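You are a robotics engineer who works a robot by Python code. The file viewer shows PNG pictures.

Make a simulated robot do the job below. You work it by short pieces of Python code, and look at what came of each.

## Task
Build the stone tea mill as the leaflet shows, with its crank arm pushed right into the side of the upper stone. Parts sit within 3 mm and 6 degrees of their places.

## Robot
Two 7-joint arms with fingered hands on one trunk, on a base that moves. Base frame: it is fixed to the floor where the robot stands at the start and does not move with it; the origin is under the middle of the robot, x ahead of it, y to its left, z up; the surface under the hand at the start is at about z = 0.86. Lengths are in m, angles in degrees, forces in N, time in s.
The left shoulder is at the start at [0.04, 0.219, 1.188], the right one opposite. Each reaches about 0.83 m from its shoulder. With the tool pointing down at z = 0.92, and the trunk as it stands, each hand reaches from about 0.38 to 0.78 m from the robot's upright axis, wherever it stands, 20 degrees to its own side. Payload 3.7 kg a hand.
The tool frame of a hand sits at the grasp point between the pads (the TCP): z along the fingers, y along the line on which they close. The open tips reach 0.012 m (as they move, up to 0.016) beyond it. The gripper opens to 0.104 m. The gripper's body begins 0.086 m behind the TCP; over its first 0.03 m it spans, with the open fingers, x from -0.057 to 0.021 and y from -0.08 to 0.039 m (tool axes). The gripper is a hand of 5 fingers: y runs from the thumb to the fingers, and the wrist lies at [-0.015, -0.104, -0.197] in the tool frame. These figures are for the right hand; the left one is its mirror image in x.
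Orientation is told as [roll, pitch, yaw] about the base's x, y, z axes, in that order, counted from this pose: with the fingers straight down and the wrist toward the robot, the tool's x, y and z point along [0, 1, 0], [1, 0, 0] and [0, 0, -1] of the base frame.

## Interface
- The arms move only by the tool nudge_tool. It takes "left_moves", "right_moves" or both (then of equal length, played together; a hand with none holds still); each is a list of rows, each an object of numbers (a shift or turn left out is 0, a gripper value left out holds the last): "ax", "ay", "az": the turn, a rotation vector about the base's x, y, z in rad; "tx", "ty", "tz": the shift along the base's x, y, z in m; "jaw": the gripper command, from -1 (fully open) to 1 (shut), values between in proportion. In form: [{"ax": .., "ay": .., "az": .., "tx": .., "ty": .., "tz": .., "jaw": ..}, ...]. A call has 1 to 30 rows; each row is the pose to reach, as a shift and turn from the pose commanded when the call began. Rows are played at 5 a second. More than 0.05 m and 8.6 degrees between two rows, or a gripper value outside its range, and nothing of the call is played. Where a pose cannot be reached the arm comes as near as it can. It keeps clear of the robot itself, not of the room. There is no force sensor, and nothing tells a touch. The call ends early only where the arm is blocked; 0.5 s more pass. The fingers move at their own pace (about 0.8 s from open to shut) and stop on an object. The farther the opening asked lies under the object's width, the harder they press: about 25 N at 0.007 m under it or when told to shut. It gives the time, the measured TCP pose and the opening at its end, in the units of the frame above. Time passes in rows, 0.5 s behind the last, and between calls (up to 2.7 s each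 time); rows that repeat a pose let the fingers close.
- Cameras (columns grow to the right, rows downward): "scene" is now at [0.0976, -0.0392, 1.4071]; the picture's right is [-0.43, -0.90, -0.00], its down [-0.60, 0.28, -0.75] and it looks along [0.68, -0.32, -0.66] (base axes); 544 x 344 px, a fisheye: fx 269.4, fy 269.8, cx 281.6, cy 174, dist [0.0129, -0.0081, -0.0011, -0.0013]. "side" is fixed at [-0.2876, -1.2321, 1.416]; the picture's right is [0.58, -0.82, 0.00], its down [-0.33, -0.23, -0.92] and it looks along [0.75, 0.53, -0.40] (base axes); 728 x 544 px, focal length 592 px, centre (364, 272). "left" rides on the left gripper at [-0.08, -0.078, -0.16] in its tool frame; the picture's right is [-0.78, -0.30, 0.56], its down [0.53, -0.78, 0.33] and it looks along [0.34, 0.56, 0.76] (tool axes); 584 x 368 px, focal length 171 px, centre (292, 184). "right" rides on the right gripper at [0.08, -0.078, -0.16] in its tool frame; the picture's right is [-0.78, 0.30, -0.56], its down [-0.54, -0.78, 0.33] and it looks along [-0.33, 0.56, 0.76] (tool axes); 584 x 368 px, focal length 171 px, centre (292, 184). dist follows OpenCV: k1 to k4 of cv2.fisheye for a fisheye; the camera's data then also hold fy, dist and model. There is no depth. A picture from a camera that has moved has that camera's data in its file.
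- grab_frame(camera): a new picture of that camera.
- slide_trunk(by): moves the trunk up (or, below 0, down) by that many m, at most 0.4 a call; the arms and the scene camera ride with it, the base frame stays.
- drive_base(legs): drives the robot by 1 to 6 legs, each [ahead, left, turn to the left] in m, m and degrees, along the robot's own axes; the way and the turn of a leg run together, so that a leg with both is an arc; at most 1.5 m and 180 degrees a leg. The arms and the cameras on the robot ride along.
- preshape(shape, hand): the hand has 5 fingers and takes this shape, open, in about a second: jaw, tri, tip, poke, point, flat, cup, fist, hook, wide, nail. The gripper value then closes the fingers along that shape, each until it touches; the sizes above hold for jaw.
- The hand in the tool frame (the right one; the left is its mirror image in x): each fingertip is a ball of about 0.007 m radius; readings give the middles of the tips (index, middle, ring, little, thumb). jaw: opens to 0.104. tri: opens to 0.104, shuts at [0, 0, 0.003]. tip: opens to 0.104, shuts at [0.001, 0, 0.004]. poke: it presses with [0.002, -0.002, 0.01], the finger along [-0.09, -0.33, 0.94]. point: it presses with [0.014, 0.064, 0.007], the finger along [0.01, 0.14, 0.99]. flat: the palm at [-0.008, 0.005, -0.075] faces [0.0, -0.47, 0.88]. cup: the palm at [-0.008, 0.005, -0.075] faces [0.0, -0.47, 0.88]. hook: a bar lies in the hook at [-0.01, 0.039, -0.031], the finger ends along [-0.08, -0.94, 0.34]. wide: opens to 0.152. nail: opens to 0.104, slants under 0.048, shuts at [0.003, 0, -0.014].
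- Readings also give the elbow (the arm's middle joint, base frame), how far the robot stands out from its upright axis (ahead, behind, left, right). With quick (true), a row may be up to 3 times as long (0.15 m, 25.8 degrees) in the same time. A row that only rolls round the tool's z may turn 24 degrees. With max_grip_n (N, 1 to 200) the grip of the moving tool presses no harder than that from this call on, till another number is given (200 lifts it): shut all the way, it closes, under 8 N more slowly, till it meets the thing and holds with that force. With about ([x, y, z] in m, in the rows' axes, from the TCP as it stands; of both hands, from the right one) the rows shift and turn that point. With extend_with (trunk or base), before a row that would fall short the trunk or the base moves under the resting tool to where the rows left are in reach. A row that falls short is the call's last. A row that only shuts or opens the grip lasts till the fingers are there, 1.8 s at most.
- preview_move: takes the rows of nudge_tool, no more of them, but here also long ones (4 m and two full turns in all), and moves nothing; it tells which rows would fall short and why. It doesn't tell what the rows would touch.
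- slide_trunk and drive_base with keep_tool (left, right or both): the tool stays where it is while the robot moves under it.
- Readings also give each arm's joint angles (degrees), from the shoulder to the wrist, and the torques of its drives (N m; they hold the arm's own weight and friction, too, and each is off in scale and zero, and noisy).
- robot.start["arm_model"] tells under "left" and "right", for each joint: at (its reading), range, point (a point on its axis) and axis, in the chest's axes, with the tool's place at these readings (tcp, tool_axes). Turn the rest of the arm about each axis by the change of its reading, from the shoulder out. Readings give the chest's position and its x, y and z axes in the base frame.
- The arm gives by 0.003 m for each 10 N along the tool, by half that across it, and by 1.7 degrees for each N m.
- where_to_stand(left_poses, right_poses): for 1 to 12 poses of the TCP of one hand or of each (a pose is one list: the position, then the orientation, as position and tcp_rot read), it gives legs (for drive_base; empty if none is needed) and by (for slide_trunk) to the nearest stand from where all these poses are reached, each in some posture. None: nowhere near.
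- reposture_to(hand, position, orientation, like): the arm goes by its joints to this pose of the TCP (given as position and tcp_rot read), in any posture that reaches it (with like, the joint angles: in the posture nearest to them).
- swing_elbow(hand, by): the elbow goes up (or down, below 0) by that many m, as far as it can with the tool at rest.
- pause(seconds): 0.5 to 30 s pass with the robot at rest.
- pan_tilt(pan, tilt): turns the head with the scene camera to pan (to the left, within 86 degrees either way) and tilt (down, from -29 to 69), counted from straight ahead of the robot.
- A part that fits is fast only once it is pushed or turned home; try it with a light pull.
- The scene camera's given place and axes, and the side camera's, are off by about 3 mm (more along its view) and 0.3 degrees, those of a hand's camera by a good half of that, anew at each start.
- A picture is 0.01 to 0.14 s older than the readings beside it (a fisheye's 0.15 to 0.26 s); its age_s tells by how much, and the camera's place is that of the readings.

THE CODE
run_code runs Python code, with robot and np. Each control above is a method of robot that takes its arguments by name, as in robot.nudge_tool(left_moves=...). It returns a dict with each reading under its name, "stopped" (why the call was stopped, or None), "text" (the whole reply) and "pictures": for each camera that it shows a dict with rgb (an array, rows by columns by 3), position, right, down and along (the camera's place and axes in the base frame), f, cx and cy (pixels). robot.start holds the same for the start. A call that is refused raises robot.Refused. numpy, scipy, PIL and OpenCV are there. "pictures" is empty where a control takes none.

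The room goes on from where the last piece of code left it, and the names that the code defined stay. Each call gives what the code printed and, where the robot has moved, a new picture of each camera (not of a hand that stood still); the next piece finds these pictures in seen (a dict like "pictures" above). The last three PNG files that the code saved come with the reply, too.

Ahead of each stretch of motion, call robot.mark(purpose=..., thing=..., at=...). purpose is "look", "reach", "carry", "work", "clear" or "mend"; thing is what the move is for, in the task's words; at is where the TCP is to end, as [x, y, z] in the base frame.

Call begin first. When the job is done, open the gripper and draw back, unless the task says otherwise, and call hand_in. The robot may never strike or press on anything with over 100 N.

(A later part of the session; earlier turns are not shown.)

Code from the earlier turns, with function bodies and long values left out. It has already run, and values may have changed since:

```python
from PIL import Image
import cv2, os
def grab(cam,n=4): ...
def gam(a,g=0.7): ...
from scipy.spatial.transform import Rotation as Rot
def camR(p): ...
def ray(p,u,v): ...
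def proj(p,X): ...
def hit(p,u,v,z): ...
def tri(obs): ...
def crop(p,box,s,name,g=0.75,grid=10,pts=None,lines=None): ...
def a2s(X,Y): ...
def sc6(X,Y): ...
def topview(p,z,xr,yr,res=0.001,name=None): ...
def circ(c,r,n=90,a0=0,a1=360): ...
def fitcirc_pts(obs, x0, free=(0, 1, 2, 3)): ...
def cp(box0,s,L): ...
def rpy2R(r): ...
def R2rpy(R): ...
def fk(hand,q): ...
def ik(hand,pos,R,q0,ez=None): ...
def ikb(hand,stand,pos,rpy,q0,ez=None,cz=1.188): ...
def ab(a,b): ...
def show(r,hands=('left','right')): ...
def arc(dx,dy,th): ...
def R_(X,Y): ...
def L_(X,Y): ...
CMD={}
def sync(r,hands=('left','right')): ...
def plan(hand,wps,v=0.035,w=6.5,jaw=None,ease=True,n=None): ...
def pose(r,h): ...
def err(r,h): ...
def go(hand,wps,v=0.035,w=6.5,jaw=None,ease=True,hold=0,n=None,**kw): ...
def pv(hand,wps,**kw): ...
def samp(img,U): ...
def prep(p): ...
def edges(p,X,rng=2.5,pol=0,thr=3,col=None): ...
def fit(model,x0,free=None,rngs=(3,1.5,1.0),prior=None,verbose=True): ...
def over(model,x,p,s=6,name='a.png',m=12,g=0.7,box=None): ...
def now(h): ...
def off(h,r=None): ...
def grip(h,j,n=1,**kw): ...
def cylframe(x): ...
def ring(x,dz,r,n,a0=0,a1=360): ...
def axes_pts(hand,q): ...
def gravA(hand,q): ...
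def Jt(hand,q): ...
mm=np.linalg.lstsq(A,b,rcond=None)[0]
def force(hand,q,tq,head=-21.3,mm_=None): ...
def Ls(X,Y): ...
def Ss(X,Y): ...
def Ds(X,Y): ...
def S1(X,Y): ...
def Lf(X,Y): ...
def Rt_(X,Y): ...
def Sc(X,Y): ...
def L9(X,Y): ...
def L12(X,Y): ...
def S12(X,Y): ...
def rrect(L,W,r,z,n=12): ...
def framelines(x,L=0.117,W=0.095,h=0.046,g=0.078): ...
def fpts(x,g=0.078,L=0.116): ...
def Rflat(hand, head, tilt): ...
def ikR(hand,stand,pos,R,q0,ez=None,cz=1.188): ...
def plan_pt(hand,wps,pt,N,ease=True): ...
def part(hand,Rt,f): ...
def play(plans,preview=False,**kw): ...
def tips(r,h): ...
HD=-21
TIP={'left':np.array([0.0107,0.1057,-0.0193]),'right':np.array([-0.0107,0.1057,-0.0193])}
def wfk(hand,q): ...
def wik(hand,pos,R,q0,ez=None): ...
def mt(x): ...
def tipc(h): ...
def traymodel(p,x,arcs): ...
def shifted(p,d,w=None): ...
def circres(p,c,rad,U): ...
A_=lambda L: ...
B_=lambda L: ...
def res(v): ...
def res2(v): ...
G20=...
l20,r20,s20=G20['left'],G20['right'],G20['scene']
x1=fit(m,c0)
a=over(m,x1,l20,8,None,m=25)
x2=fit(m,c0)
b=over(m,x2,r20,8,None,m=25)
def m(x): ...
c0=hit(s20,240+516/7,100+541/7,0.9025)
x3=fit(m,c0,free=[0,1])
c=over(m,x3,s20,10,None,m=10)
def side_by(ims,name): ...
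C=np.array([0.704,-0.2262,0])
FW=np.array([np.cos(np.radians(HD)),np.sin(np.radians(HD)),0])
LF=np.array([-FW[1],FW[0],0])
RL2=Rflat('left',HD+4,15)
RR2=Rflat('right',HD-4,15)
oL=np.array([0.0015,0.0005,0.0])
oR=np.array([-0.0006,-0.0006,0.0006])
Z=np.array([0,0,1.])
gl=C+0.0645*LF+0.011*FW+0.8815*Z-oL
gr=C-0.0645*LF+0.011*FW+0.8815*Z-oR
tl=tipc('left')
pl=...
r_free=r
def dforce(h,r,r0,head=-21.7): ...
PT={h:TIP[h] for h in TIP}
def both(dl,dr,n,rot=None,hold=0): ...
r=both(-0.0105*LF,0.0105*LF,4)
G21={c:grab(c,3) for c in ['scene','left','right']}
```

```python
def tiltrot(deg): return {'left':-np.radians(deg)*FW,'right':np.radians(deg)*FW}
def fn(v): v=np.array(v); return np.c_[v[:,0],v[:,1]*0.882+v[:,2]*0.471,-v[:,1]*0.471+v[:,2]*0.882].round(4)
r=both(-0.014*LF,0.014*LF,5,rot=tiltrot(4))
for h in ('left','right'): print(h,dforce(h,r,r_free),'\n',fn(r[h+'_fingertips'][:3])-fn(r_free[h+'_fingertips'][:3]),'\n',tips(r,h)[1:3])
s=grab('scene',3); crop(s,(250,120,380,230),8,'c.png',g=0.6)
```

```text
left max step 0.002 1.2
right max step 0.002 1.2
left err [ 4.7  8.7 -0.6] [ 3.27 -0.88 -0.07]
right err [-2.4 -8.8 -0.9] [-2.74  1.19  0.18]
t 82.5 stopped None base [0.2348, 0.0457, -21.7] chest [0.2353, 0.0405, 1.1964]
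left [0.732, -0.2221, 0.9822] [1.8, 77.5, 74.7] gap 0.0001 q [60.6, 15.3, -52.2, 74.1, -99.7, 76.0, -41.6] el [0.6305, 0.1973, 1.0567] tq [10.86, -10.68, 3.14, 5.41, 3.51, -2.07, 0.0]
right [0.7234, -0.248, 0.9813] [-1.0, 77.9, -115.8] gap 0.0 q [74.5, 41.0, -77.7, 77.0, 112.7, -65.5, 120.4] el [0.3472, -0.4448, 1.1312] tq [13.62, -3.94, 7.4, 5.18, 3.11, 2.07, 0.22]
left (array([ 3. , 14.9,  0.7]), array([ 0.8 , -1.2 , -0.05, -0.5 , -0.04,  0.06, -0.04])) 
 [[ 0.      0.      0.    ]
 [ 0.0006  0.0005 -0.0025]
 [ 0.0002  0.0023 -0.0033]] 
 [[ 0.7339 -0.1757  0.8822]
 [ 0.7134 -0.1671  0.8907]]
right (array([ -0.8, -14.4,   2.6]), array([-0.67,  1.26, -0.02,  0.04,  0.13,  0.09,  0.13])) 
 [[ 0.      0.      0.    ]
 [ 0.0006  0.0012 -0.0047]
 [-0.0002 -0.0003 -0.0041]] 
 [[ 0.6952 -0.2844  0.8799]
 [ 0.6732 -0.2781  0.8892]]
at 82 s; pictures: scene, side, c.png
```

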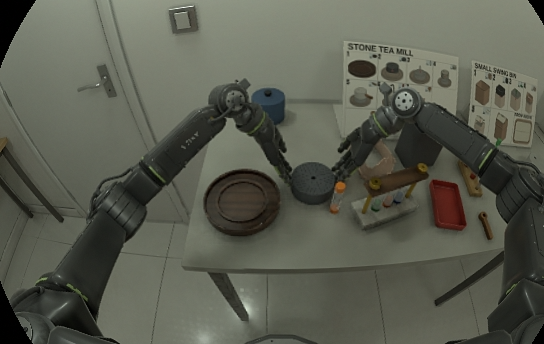

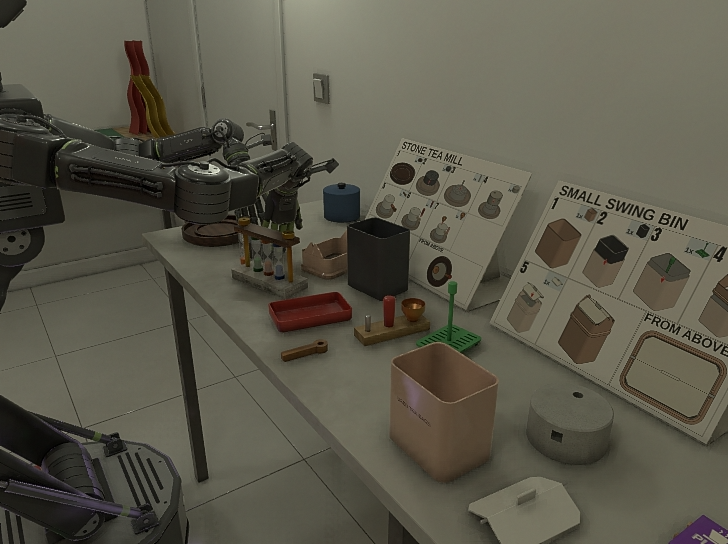

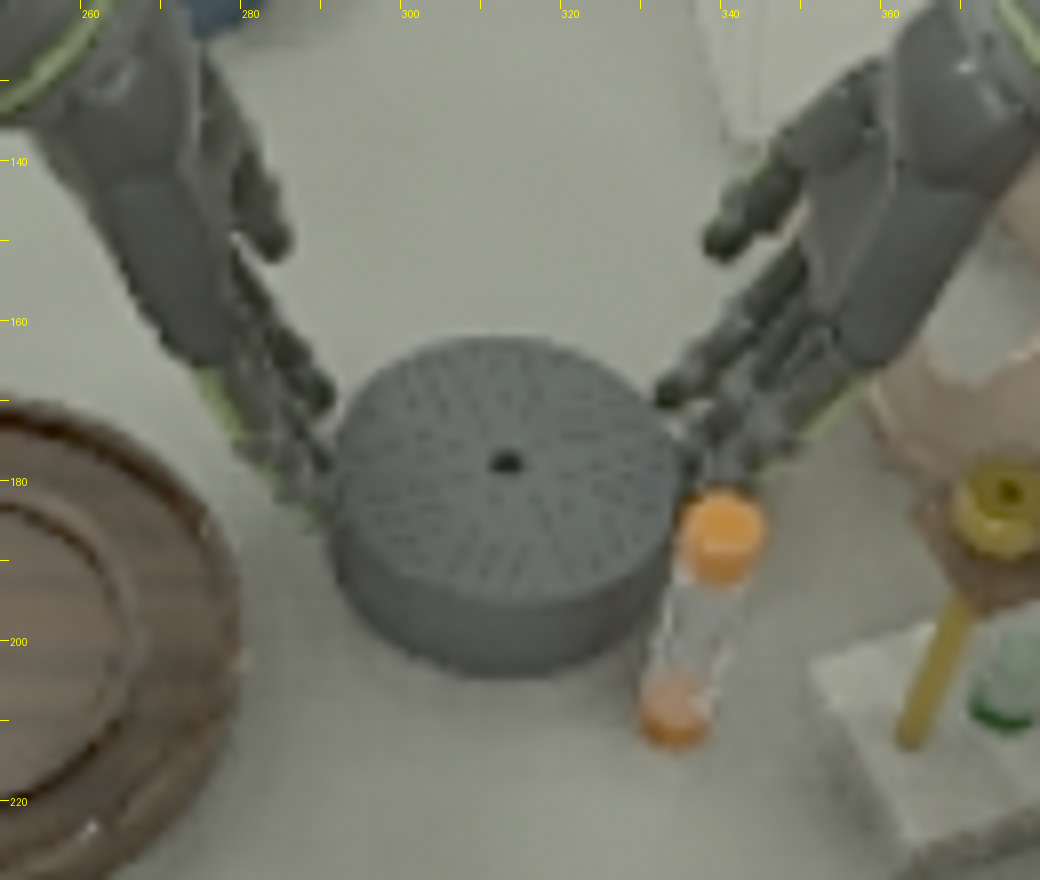

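```python
r=both(-0.013*LF,0.013*LF,5,rot=tiltrot(3.5))
def rep(r):
    for h in ('left','right'): print(h,dforce(h,r,r_free),'n defl',(fn(r[h+'_fingertips'][:3])-fn(r_free[h+'_fingertips'][:3]))[:,2],'tips',tips(r,h)[1],tips(r,h)[2])
rep(r)
G22={c:grab(c,3) for c in ['scene','left','right']}
if not r['stopped']:
    robot.mark(purpose='carry',thing='lower stone',at=[0.725,-0.04,0.995])
    r=both(0.016*Z,0.016*Z,4); rep(r)
    G23={c:grab(c,3) for c in ['scene','left','right']}
    side_by([crop(G[c],(250,130,330,220),4,None,g=0.6) for c in ('left','right') for G in (G22,G23)],'a.png')
    side_by([crop(G['scene'],(270,130,360,220),7,None,g=0.6) for G in (G22,G23)],'b.png')
```

```text
left max step 0.002 1.0
right max step 0.002 1.0
left err [ 7.8 14.1 -2.7] [ 5.71 -1.71 -0.46]
right err [ -4.9 -16.1  -4.3] [-4.95  2.33  0.36]
t 84.1 stopped None base [0.2347, 0.0457, -21.7] chest [0.2348, 0.042, 1.1956]
left [0.7327, -0.223, 0.982] [2.9, 78.4, 75.4] gap 0.0001 q [60.4, 15.2, -51.8, 73.1, -99.0, 75.7, -42.8] el [0.6294, 0.1968, 1.0547] tq [9.18, -19.32, 3.06, 7.06, 5.44, -3.97, -0.01]
right [0.7233, -0.249, 0.9798] [-2.9, 78.9, -117.5] gap 0.0 q [73.7, 40.8, -76.9, 75.8, 113.5, -65.9, 119.1] el [0.3474, -0.4446, 1.1328] tq [14.38, -11.41, 8.15, 8.56, 5.18, 3.5, 0.26]
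left (array([ 2.3, 28.5,  3.9]), array([ 0.49, -2.25,  0.59, -1.08, -0.08,  0.12, -0.02])) n defl [ 0.     -0.0041 -0.0036] tips [ 0.7349 -0.1771  0.8797] [ 0.7133 -0.1686  0.8901]
right (array([ -2.3, -26.8,   4.1]), array([ 0.32,  0.79, -0.43,  0.2 ,  0.04,  0.11,  0.25])) n defl [ 0.     -0.004  -0.0015] tips [ 0.6948 -0.2826  0.878 ] [ 0.6733 -0.275   0.8886]
left max step 0.004 0.0
right max step 0.004 0.0
left err [ 9.5 16.  -7.4] [ 5.21 -2.03 -0.29]
right err [ -5.5 -18.   -6.9] [-5.04  1.92  0.48]
t 85.4 stopped None base [0.2348, 0.0456, -21.7] chest [0.2363, 0.0402, 1.1977]
left [0.7344, -0.2211, 0.9933] [0.6, 78.8, 73.3] gap 0.0001 q [60.9, 16.0, -51.4, 75.0, -98.7, 76.1, -41.7] el [0.6315, 0.2009, 1.0599] tq [13.15, -22.63, 5.4, 9.21, 7.28, -4.32, 0.13]
right [0.7227, -0.2509, 0.9932] [-0.8, 79.0, -115.3] gap 0.0 q [74.7, 41.8, -76.3, 77.5, 113.4, -66.6, 120.2] el [0.3446, -0.4468, 1.1355] tq [18.08, -13.75, 11.37, 9.4, 6.66, 3.98, 0.39]
left (array([ 6.7, 29.7, -5.6]), array([ 1.03, -3.02,  0.61, -1.63, -0.04,  0.17, -0.13])) n defl [ 0.     -0.0015 -0.0023] tips [ 0.7368 -0.1784  0.8916] [ 0.7168 -0.169   0.9023]
right (array([ -0.6, -29. ,  -4.2]), array([ 0.46, -0.15, -0.3 , -0.4 ,  0.04,  0.06,  0.3 ])) n defl [ 0.     -0.0037 -0.0001] tips [ 0.6954 -0.2846  0.8913] [ 0.6745 -0.2763  0.9024]
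at 86 s; pictures: scene, right, left, side, a.png, b.png
```

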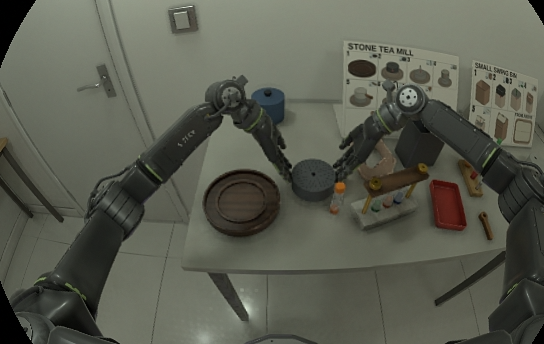

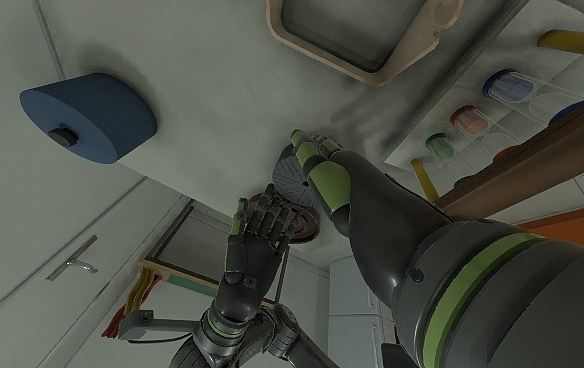

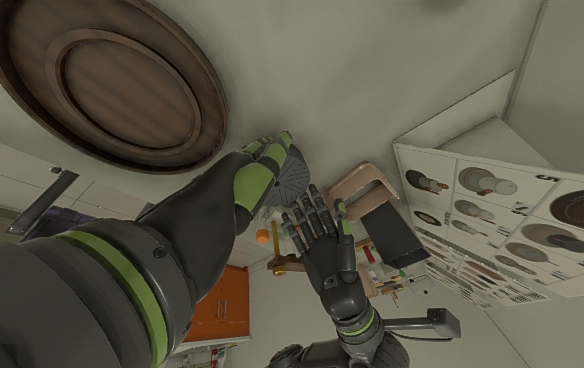

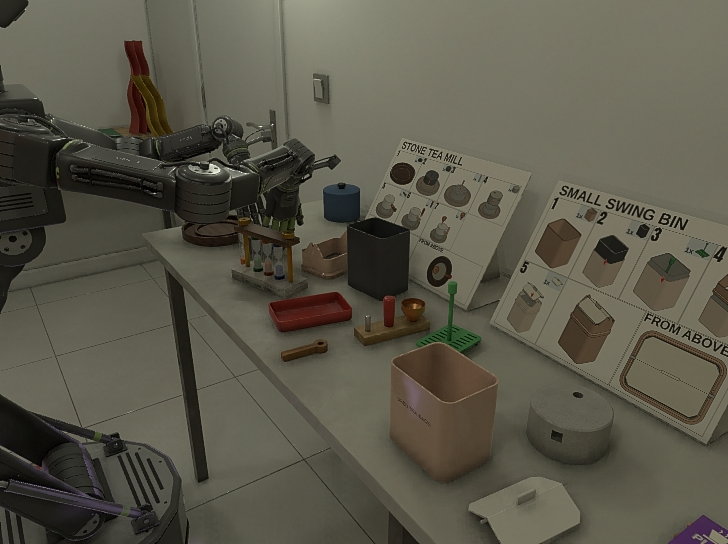

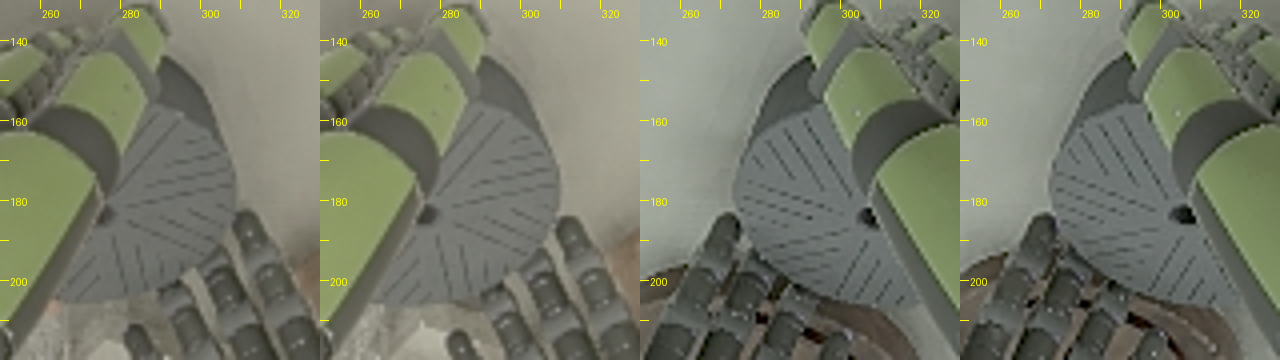

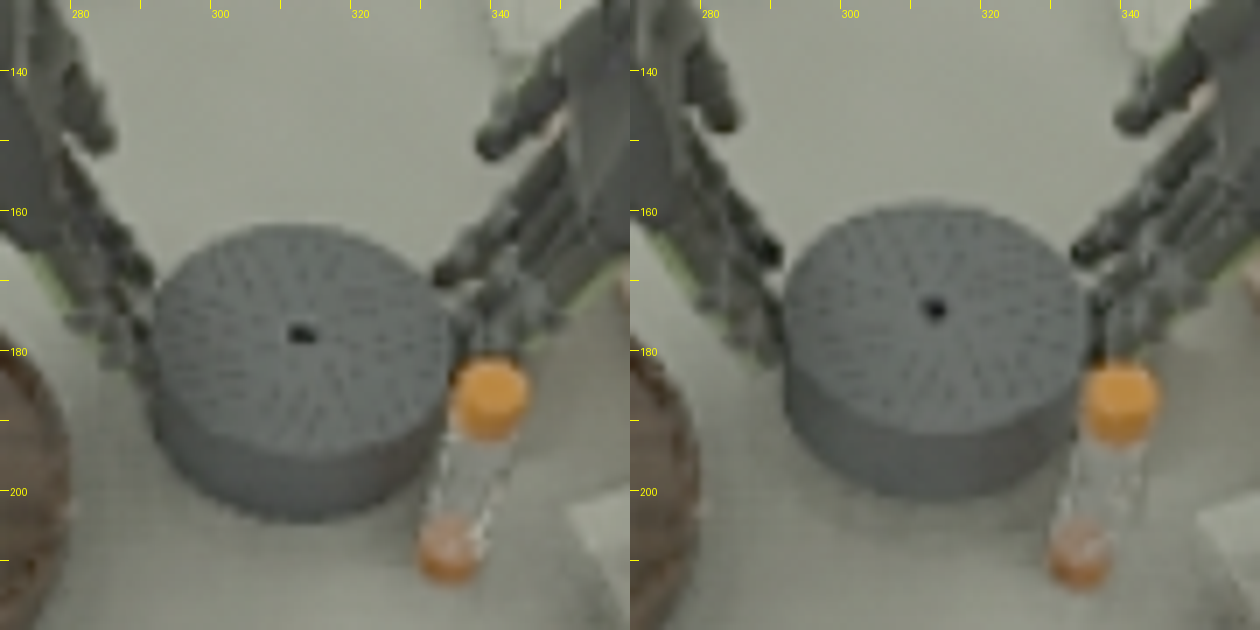

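```python
def both_path(ds,n,preview=False):
    pl={h:plan_pt(h,[(tipc(h)+np.array(d),None,w) for d,w in ds],TIP[h],n) for h in ('left','right')}
    if preview: return play(pl,preview=True)
    return play(pl)
ds=[((0.001,0.008,0.028),0.8),((0.007,0.10,0.030),1.6),((0.012,0.183,0.028),1.5)]
if both_path(ds,20,True):
    r=both_path(ds,20); rep(r)
    G24={c:grab(c,5) for c in ['scene','left','right']}
    side_by([crop(G24[c],(215,100,365,240),4.3,None,g=0.55) for c in ('left','right')],'a.png')
    crop(G24['scene'],(190,130,300,245),9,'b.png',g=0.55)
```

```text
left max step 0.015 0.0
right max step 0.015 0.0
every row is in reach
left fingertips at the last pose, as now bent (base frame): [[0.757, -0.025, 0.936], [0.736, -0.021, 0.925], [0.716, -0.011, 0.934], [0.697, 0.004, 0.957], [0.79, -0.015, 0.977]]
right fingertips at the last pose, as now bent (base frame): [[0.736, -0.085, 0.935], [0.717, -0.074, 0.924], [0.695, -0.066, 0.933], [0.672, -0.064, 0.958], [0.754, -0.114, 0.977]]
left max step 0.015 0.0
right max step 0.015 0.0
left err [ 8.7 20.  -7.5] [ 5.61 -2.11 -0.28]
right err [ -3.5 -17.  -10. ] [-5.72  2.12  0.69]
t 90.0 stopped None base [0.2348, 0.0456, -21.7] chest [0.2366, 0.0439, 1.1941]
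left [0.7456, -0.0341, 1.0212] [0.8, 78.4, 73.5] gap 0.0001 q [52.6, 42.6, -39.4, 95.1, -85.6, 85.0, -46.1] el [0.6136, 0.3516, 1.0571] tq [10.35, -15.65, 4.1, 7.95, 8.56, -4.34, 0.08]
right [0.7367, -0.0669, 1.0181] [-0.3, 78.3, -114.6] gap 0.0 q [82.5, 26.4, -85.0, 89.7, 102.6, -54.5, 149.8] el [0.4157, -0.3954, 1.1575] tq [17.94, -13.72, 14.79, 6.71, 4.16, 7.83, 0.34]
left (array([ 6.6, 32. , -6.6]), array([-0.38, -0.8 ,  0.55, -1.75,  0.27,  0.06, -0.17])) n defl [0.     0.     0.0003] tips [0.748  0.008  0.9211] [0.7274 0.0161 0.9306]
right (array([  0.1, -32.6,  -5.1]), array([ 0.6 ,  0.13, -0.4 , -0.45,  0.09,  0.06,  0.22])) n defl [ 0.     -0.0018 -0.0001] tips [ 0.7097 -0.1001  0.917 ] [ 0.6882 -0.0935  0.9278]
at 90 s; pictures: scene, right, left, side, a.png, b.png
```

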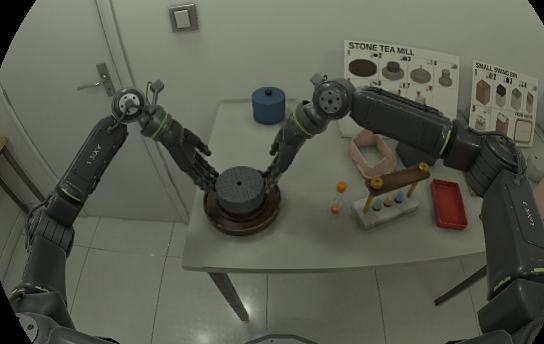

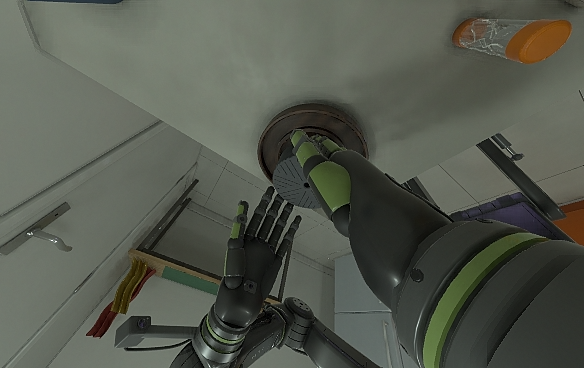

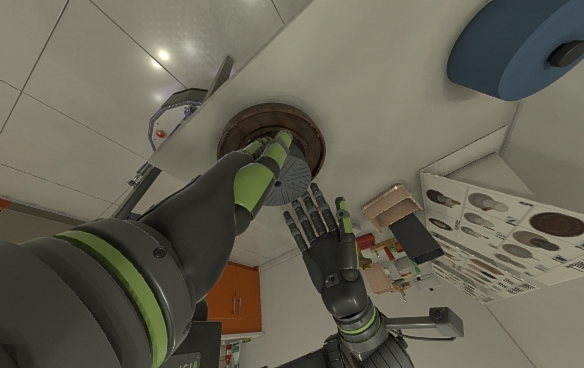

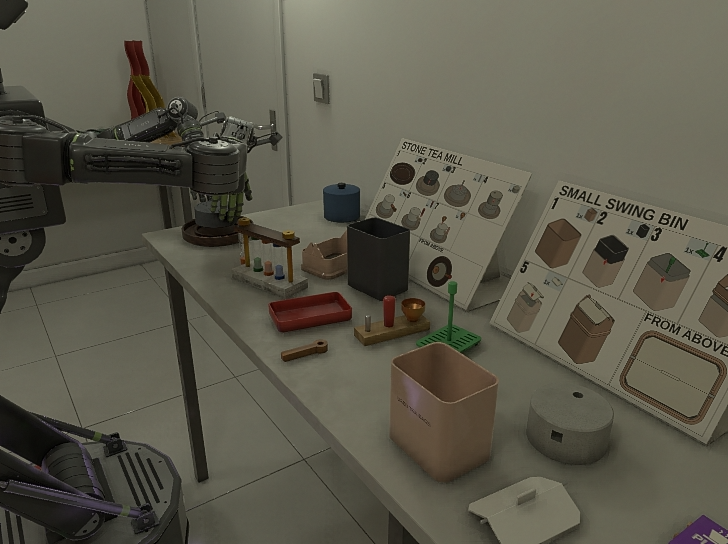

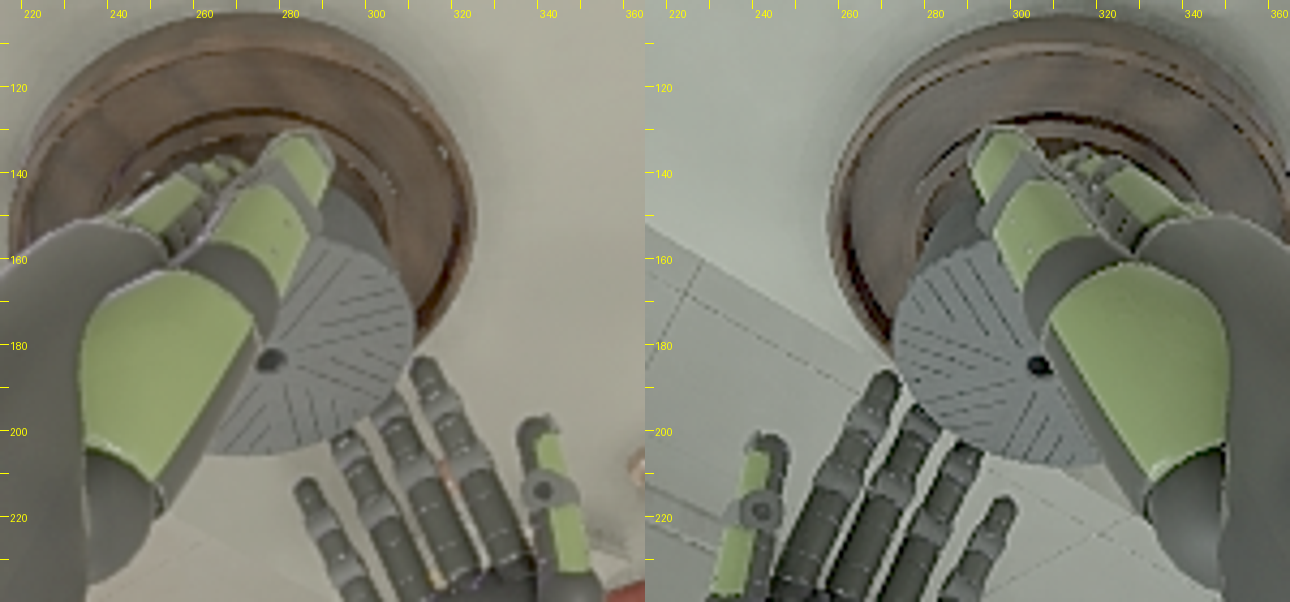

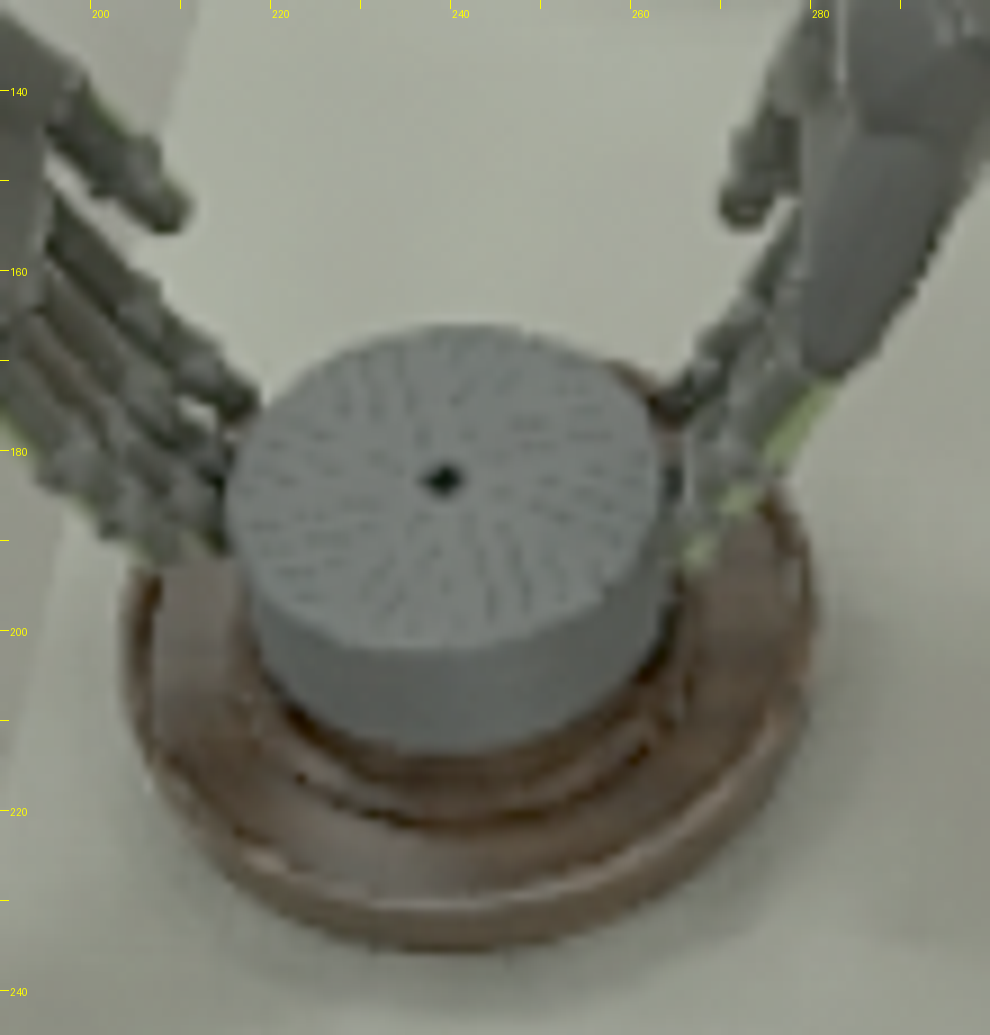

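```python
from matplotlib.path import Path as MPath
```

```text
Traceback (most recent call last):
  File "code51", line 2, in <module>
    from matplotlib.path import Path as MPath
ModuleNotFoundError: No module named 'matplotlib'
at 90 s; pictures: none, as the robot has not moved
```

```python
def polymask(shape,polys):
    m_=np.zeros(shape[:2],np.uint8)
    for P_ in polys: cv2.fillPoly(m_,[np.round(np.array(P_)).astype(np.int32)],1)
    return m_
FLATL=[(0,235),(130,218),(215,160),(234,148),(250,138),(262,133),(274,134),(282,128),(291,131),(295,138),(291,152),(284,168),(279,180),(262,208),(252,222),(236,238),(200,300),(170,368),(0,368)]
FLATR=[(584-x+0.5,y-0.5) for x,y in FLATL]
def edges(p,X,rng=2.5,pol=0,thr=3,col=None,mask=None,line=0):
    U=proj(p,X); T=np.gradient(U,axis=0); T/=np.linalg.norm(T,axis=1)[:,None]+1e-12; Nn=np.c_[T[:,1],-T[:,0]]
    t=np.arange(-rng-1,rng+1.01,0.125)
    V=np.mean([samp(prep(p),U[:,None]+t[None,:,None]*Nn[:,None]+k*T[:,None]) for k in (-0.7,0,0.7)],0)
    D=(V[:,12:-4]-V[:,4:-12]); tt=t[8:-8]
    if line: g=line*(V[:,8:-8]-0.5*(V[:,16:]+V[:,:-16])).mean(2)
    elif col is not None: g=D@np.array(col,float); g=np.abs(g) if pol==0 else pol*g
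    elif pol==0: g=np.linalg.norm(D,axis=2)/np.sqrt(3)
    else: g=pol*D.mean(2)
    i=g.argmax(1); m_=g.max(1); ok=(i>0)&(i<len(tt)-1)&(m_>thr)
    H,W=p['rgb'].shape[:2]; ok&=(U[:,0]>2)&(U[:,0]<W-2)&(U[:,1]>2)&(U[:,1]<H-2)
    if mask is not None: ok&=mask[np.clip(U[:,1].astype(int),0,H-1),np.clip(U[:,0].astype(int),0,W-1)]==0
    i=np.clip(i,1,len(tt)-2); k=np.arange(len(i)); a,b,c=g[k,i-1],g[k,i],g[k,i+1]
    off=tt[i]+0.125*np.clip(0.5*(a-c)/(a-2*b+c-1e-9),-1,1)
    return U+off[:,None]*Nn,Nn,ok
def over(model,x,p,s=6,name='a.png',m=12,g=0.6,box=None):
    from PIL import ImageDraw
    items=[(q,X,o) for q,X,o in model(x) if q['rgb'] is p['rgb']]
    U=np.concatenate([proj(q,X) for q,X,o in items])
    box=[int(b) for b in (box or (U[:,0].min()-m,U[:,1].min()-m,U[:,0].max()+m,U[:,1].max()+m))]
    s=min(s,1200/(box[2]-box[0]),1200/(box[3]-box[1]))
    im=crop(p,box,s,None,g=g); d=ImageDraw.Draw(im)
    for q,X,o in items:
        e,n,ok=edges(q,X,1.0,**o); Uq=(proj(q,X)-box[:2])*s
        for u,k in zip(Uq,ok): d.ellipse([u[0]-1,u[1]-1,u[0]+1,u[1]+1],fill=(0,255,0) if k else (255,0,0))
    if name: im.save(name)
    return im
MK={'left':polymask((368,584),[FLATL]),'right':polymask((368,584),[FLATR])}
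def az(p,c): d=p['position'][:2]-np.array(c[:2]); return np.degrees(np.arctan2(d[1],d[0]))
cams=['left','right','scene']; G=G24
print([az(G[c],(0.718,-0.042)) for c in cams])
hs=tri([(G['left'],215+272/4.3,100+360/4.3),(G['right'],215+(1039-645)/4.3,100+366/4.3)]); print(hs)
SMK=polymask((344,544),[[(185,135),(217,170),(216,194),(200,195),(185,185)],[(262,170),(290,130),(290,180),(270,196),(263,196)]])
def model(x):
    # 0-4 stone top centre, tilt; 5-7 tray x,y,table z; 8 Ro; 9 rim h; 10 ring r; 11 ring mid h; 12.. camera shifts
    out=[]
    for k,c in enumerate(cams):
        p=shifted(G[c],x[12+6*k:15+6*k],x[15+6*k:18+6*k]); a=az(G[c],(0.718,-0.042)); mk=MK.get(c,SMK); o=dict(mask=mk)
        tc=lambda h:[x[5],x[6],x[7]+h]
        if c=='scene':
            out+=[(p,ring(x,0,0.054,90),o),(p,ring(x,-0.04,0.054,40,a-65,a+65),o),(p,circ(tc(0),x[8],50,a-65,a+65),o),
                  (p,circ(tc(x[9]),x[8],10,a-98,a-80),o),(p,circ(tc(x[9]),x[8],12,a+80,a+105),o),(p,circ(tc(x[11]),x[10],30,a-45,a+45),dict(mask=mk,line=-1))]
        else:
            s=1 if c=='left' else -1
            out+=[(p,ring(x,0,0.054,90),o),(p,ring(x,0,0.0053,16),o),(p,ring(x,-0.04,0.054,14,a-s*65,a-s*30),o),(p,circ(tc(0),x[8],50,a-50,a+50),o),
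                  (p,circ(tc(x[9]),x[8],24,a-s*125,a-s*70),o),(p,circ(tc(x[9]),x[8],10,a+s*70,a+s*90),o),(p,circ(tc(x[11]),x[10],30,a-50,a+50),dict(mask=mk,line=-1))]
    return out
x0=np.r_[hs[0],0,0,0.718,-0.042,0.8625,0.0925,0.026,0.0625,0.014,np.zeros(18)]
x0[24:27]=[0,0,0]
sig=np.r_[[0.002]*3,[0.005]*3,[0.002]*3,[0.005]*3,[0.003]*3,[0.006]*3]
prior=lambda x:np.r_[x[12:]/sig*0.25,(x[8]-0.0925)/0.001*0.25,(x[9]-0.026)/0.002*0.25,(x[11]-0.014)/0.002*0.25]
x=fit(model,x0,rngs=(3,2,1.5,1,1),prior=prior,verbose=False); print(x[:12],np.degrees(x[3:5])); print(x[12:].reshape(3,6))
bot=np.array(x[:3])+Rot.from_rotvec([x[3],x[4],0]).apply([0,0,-0.04]); print('bottom - tray',bot-x[5:8])
side_by([over(model,x,G[c],5,None,m=4) for c in cams[:2]],'a.png'); over(model,x,G['scene'],10,'b.png',m=4)
```

```text
[np.float64(38.612081668283146), np.float64(-79.35992040768865), np.float64(172.86953831947488)]
(array([ 0.7175, -0.0427,  0.9385]), array([ 0.32, -0.39,  0.33,  0.38]))
[ 0.7169 -0.0441  0.9433  0.029   0.0279  0.7181 -0.0431  0.8696  0.0935  0.0207  0.0632  0.0123] [1.6603 1.6005]
[[ 0.0003 -0.0013  0.0028 -0.003   0.0032  0.0013]
 [-0.0007  0.0026 -0.0008  0.005   0.0019  0.0004]
 [ 0.0008 -0.0012 -0.0028  0.0036  0.0002 -0.0016]]
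bottom - tray [-0.0024  0.0002  0.0337]
at 90 s; pictures: a.png, b.png
```

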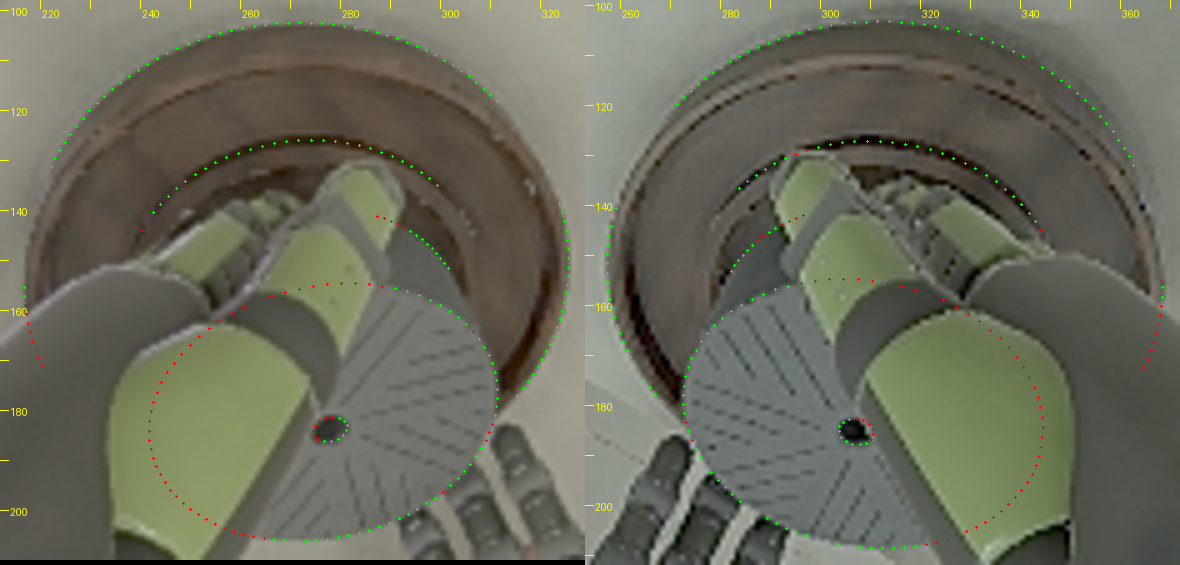

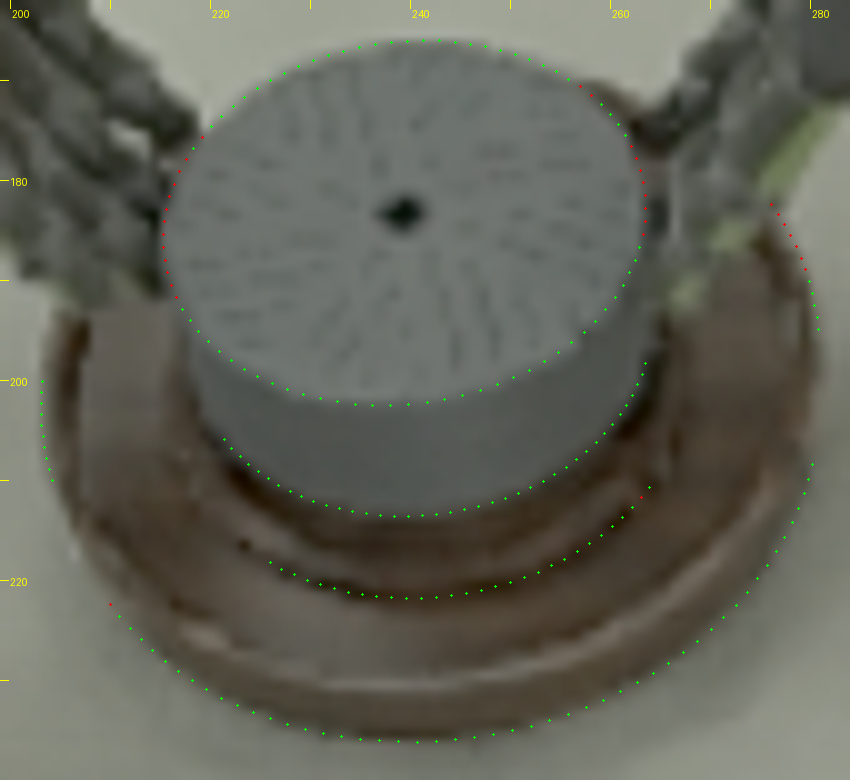

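```python
def rigid(d,w,piv,n,ease=True,mid=None):
    Rw=Rot.from_rotvec(w).as_matrix(); pl={}
    for h in ('left','right'):
        t=tipc(h); e=piv+Rw@(t-piv)+d; wps=[(e,Rw@CMD[h][1],1)]
        if mid is not None: wps=[(e+np.array(mid),Rw@CMD[h][1],1)]+wps
        pl[h]=plan_pt(h,wps,TIP[h],n,ease)
    return play(pl)
r=rigid(np.array([0.0022,-0.0002,-0.013]),np.radians([-1.5,-1.4,0]),bot,5); rep(r)
G=G25={c:grab(c,5) for c in ['scene','left','right']}
x1=x.copy(); x1[:3]+=[0.0012,0.001,-0.013]; x1[3:5]=0
x=fit(model,x1,rngs=(3,2,1.5,1,1),prior=prior,verbose=False); print(x[:12],np.degrees(x[3:5])); print(x[12:].reshape(3,6))
bot=np.array(x[:3])+Rot.from_rotvec([x[3],x[4],0]).apply([0,0,-0.04]); print('bottom - tray',bot-x[5:8])
side_by([over(model,x,G[c],5,None,m=4) for c in cams[:2]],'a.png'); over(model,x,G['scene'],10,'b.png',m=4)
```

```text
left max step 0.004 0.6
right max step 0.004 0.6
left err [10.2 18.4 -8.5] [ 5.65 -2.03 -0.27]
right err [ -3.7 -15.8 -10.2] [-5.72  2.44  0.67]
t 91.5 stopped None base [0.2348, 0.0456, -21.7] chest [0.2364, 0.0439, 1.1941]
left [0.7462, -0.0326, 1.0079] [-8.2, 79.3, 64.5] gap 0.0001 q [50.1, 43.4, -38.9, 95.7, -86.2, 82.5, -48.7] el [0.6057, 0.3591, 1.053] tq [10.56, -16.07, 3.63, 8.27, 8.79, -4.31, 0.12]
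right [0.7357, -0.0626, 1.0056] [7.0, 77.3, -107.3] gap 0.0 q [82.0, 26.0, -86.3, 90.3, 99.8, -53.0, 150.5] el [0.4166, -0.3965, 1.156] tq [17.4, -13.52, 14.72, 7.04, 3.85, 8.01, 0.39]
left (array([ 6. , 32.9, -6.4]), array([-0.04, -0.7 ,  0.43, -2.1 ,  0.32,  0.04, -0.08])) n defl [ 0.      0.0001 -0.0001] tips [0.7501 0.0074 0.9075] [0.7292 0.0159 0.9152]
right (array([ -0.2, -32.9,  -4.2]), array([ 0.45,  0.59, -0.4 , -0.3 ,  0.07,  0.09,  0.3 ])) n defl [0.     0.     0.0009] tips [ 0.7111 -0.0969  0.9063] [ 0.6899 -0.0907  0.9145]
[ 0.7179 -0.0415  0.9286  0.0095  0.0145  0.7168 -0.0425  0.8674  0.0935  0.0209  0.0635  0.013 ] [0.5449 0.8322]
[[-0.0008 -0.0015  0.001  -0.0037  0.0022  0.0005]
 [-0.0005  0.0046 -0.0006 -0.0011  0.0054  0.0001]
 [ 0.0072 -0.0017 -0.0008  0.0056  0.0147 -0.0014]]
bottom - tray [0.0006 0.0014 0.0212]
at 91 s; pictures: scene, right, left, side, a.png, b.png
```

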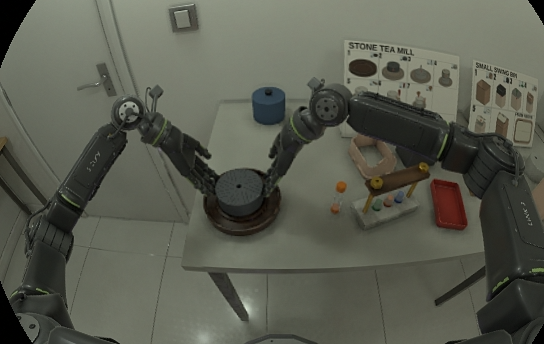

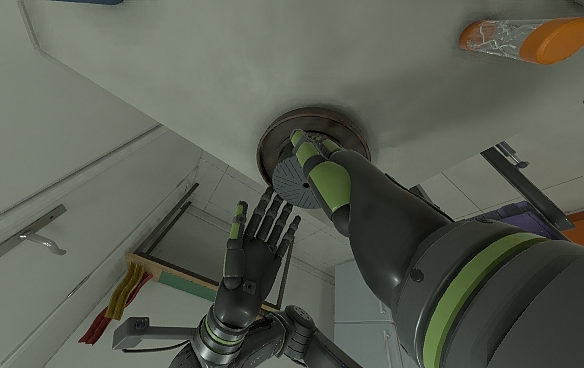

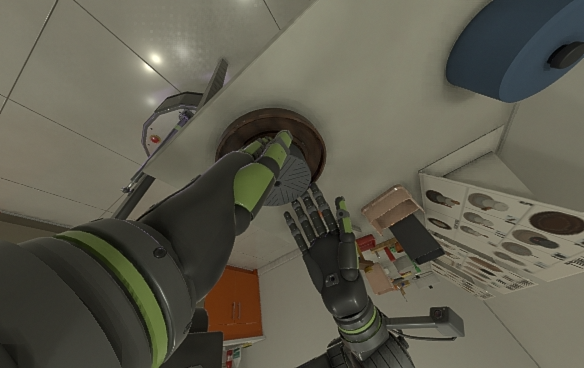

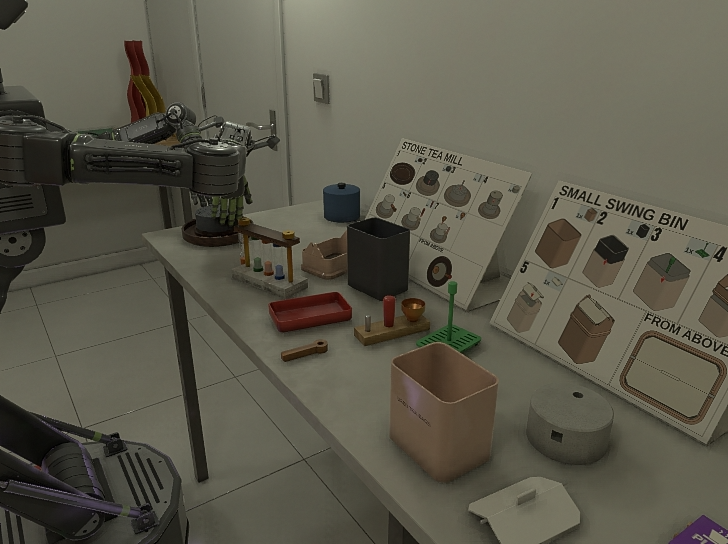

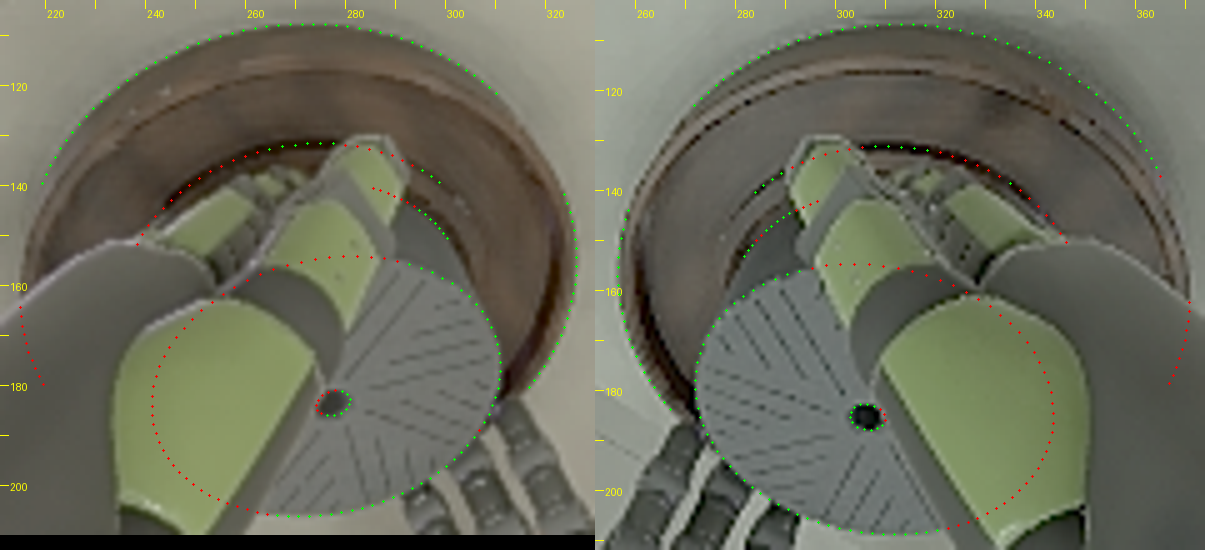

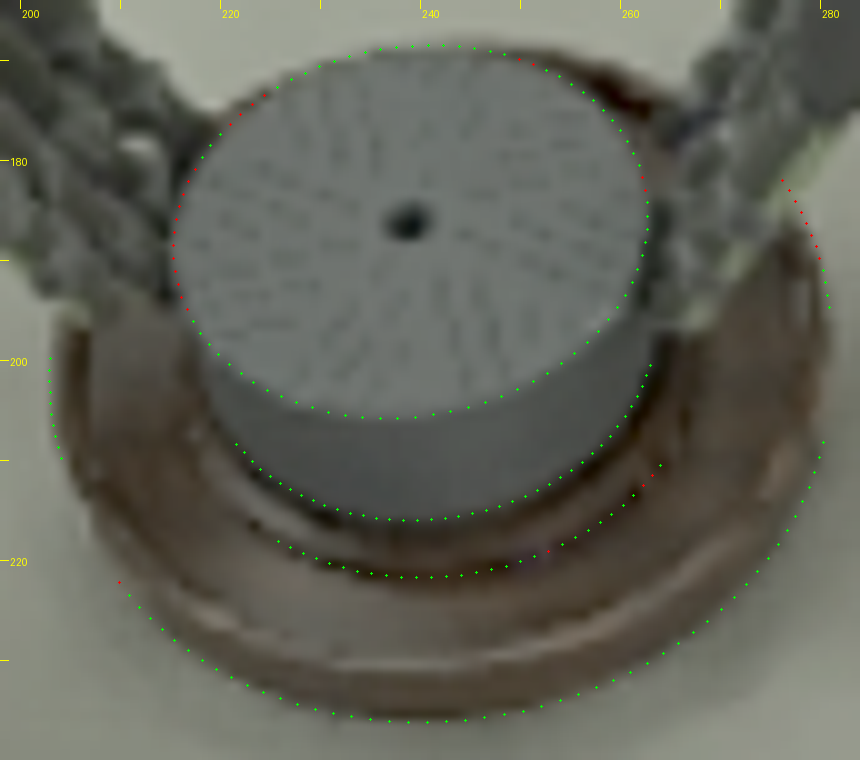

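```python
r=rigid(np.array([-0.0005,-0.001,-0.015]),np.radians([-0.3,-0.4,0]),bot,6,mid=[0,0,0.010]); rep(r)
G=G26={c:grab(c,5) for c in ['scene','left','right']}
x1=x.copy(); x1[:3]+=[-0.0005,-0.001,-0.012]; x1[3:5]=0
x=fit(model,x1,rngs=(3,2,1.5,1,1),prior=prior,verbose=False); print(x[:12],np.degrees(x[3:5])); print(x[12:].reshape(3,6))
bot=np.array(x[:3])+Rot.from_rotvec([x[3],x[4],0]).apply([0,0,-0.04]); print('bottom - tray',bot-x[5:8])
side_by([crop(G[c],(210,100,375,215),3.9,None,g=0.55) for c in cams[:2]],'a.png'); crop(G['scene'],(195,160,290,240),11,'b.png',g=0.5)
```

```text
left max step 0.004 0.2
right max step 0.004 0.2
left err [ 8.1 19.8 -4.1] [ 5.93 -2.1   0.14]
right err [ -3.2 -16.7  -7.8] [-6.01  2.23  0.49]
t 93.2 stopped None base [0.2348, 0.0456, -21.7] chest [0.2339, 0.0423, 1.1939]
left [0.7427, -0.0315, 0.9975] [-10.6, 79.1, 62.5] gap 0.0001 q [48.3, 43.8, -39.1, 96.2, -87.2, 80.7, -49.5] el [0.6, 0.3626, 1.046] tq [8.81, -15.76, 2.17, 7.96, 8.05, -3.9, 0.03]
right [0.7348, -0.0638, 0.9932] [10.4, 76.9, -104.1] gap 0.0 q [80.8, 26.2, -87.0, 90.7, 98.1, -51.7, 150.4] el [0.416, -0.3943, 1.1489] tq [16.06, -14.99, 13.08, 7.32, 3.89, 7.49, 0.4]
left (array([ 4.6, 32.4, -1.8]), array([ 0.07, -0.84,  0.42, -1.82,  0.28,  0.06, -0.12])) n defl [0.     0.0011 0.0006] tips [0.7469 0.0072 0.8962] [0.7267 0.0163 0.9057]
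right (array([  0.7, -33.2,  -0.6]), array([ 1.03, -0.39, -0.48, -0.6 ,  0.08,  0.04,  0.24])) n defl [0.     0.0011 0.0025] tips [ 0.7115 -0.0982  0.8944] [ 0.6904 -0.0913  0.9022]
[ 0.7176 -0.0411  0.9216  0.0117  0.0253  0.7194 -0.0418  0.8726  0.092   0.021   0.0622  0.0127] [0.6708 1.447 ]
[[-0.0009 -0.0017  0.0017 -0.0055  0.002   0.0008]
 [-0.0005  0.0056 -0.0002  0.003  -0.0014  0.    ]
 [ 0.0127 -0.0015 -0.0044  0.0046  0.01   -0.0015]]
bottom - tray [-0.0028  0.0012  0.009 ]
at 93 s; pictures: scene, right, left, side, a.png, b.png
```

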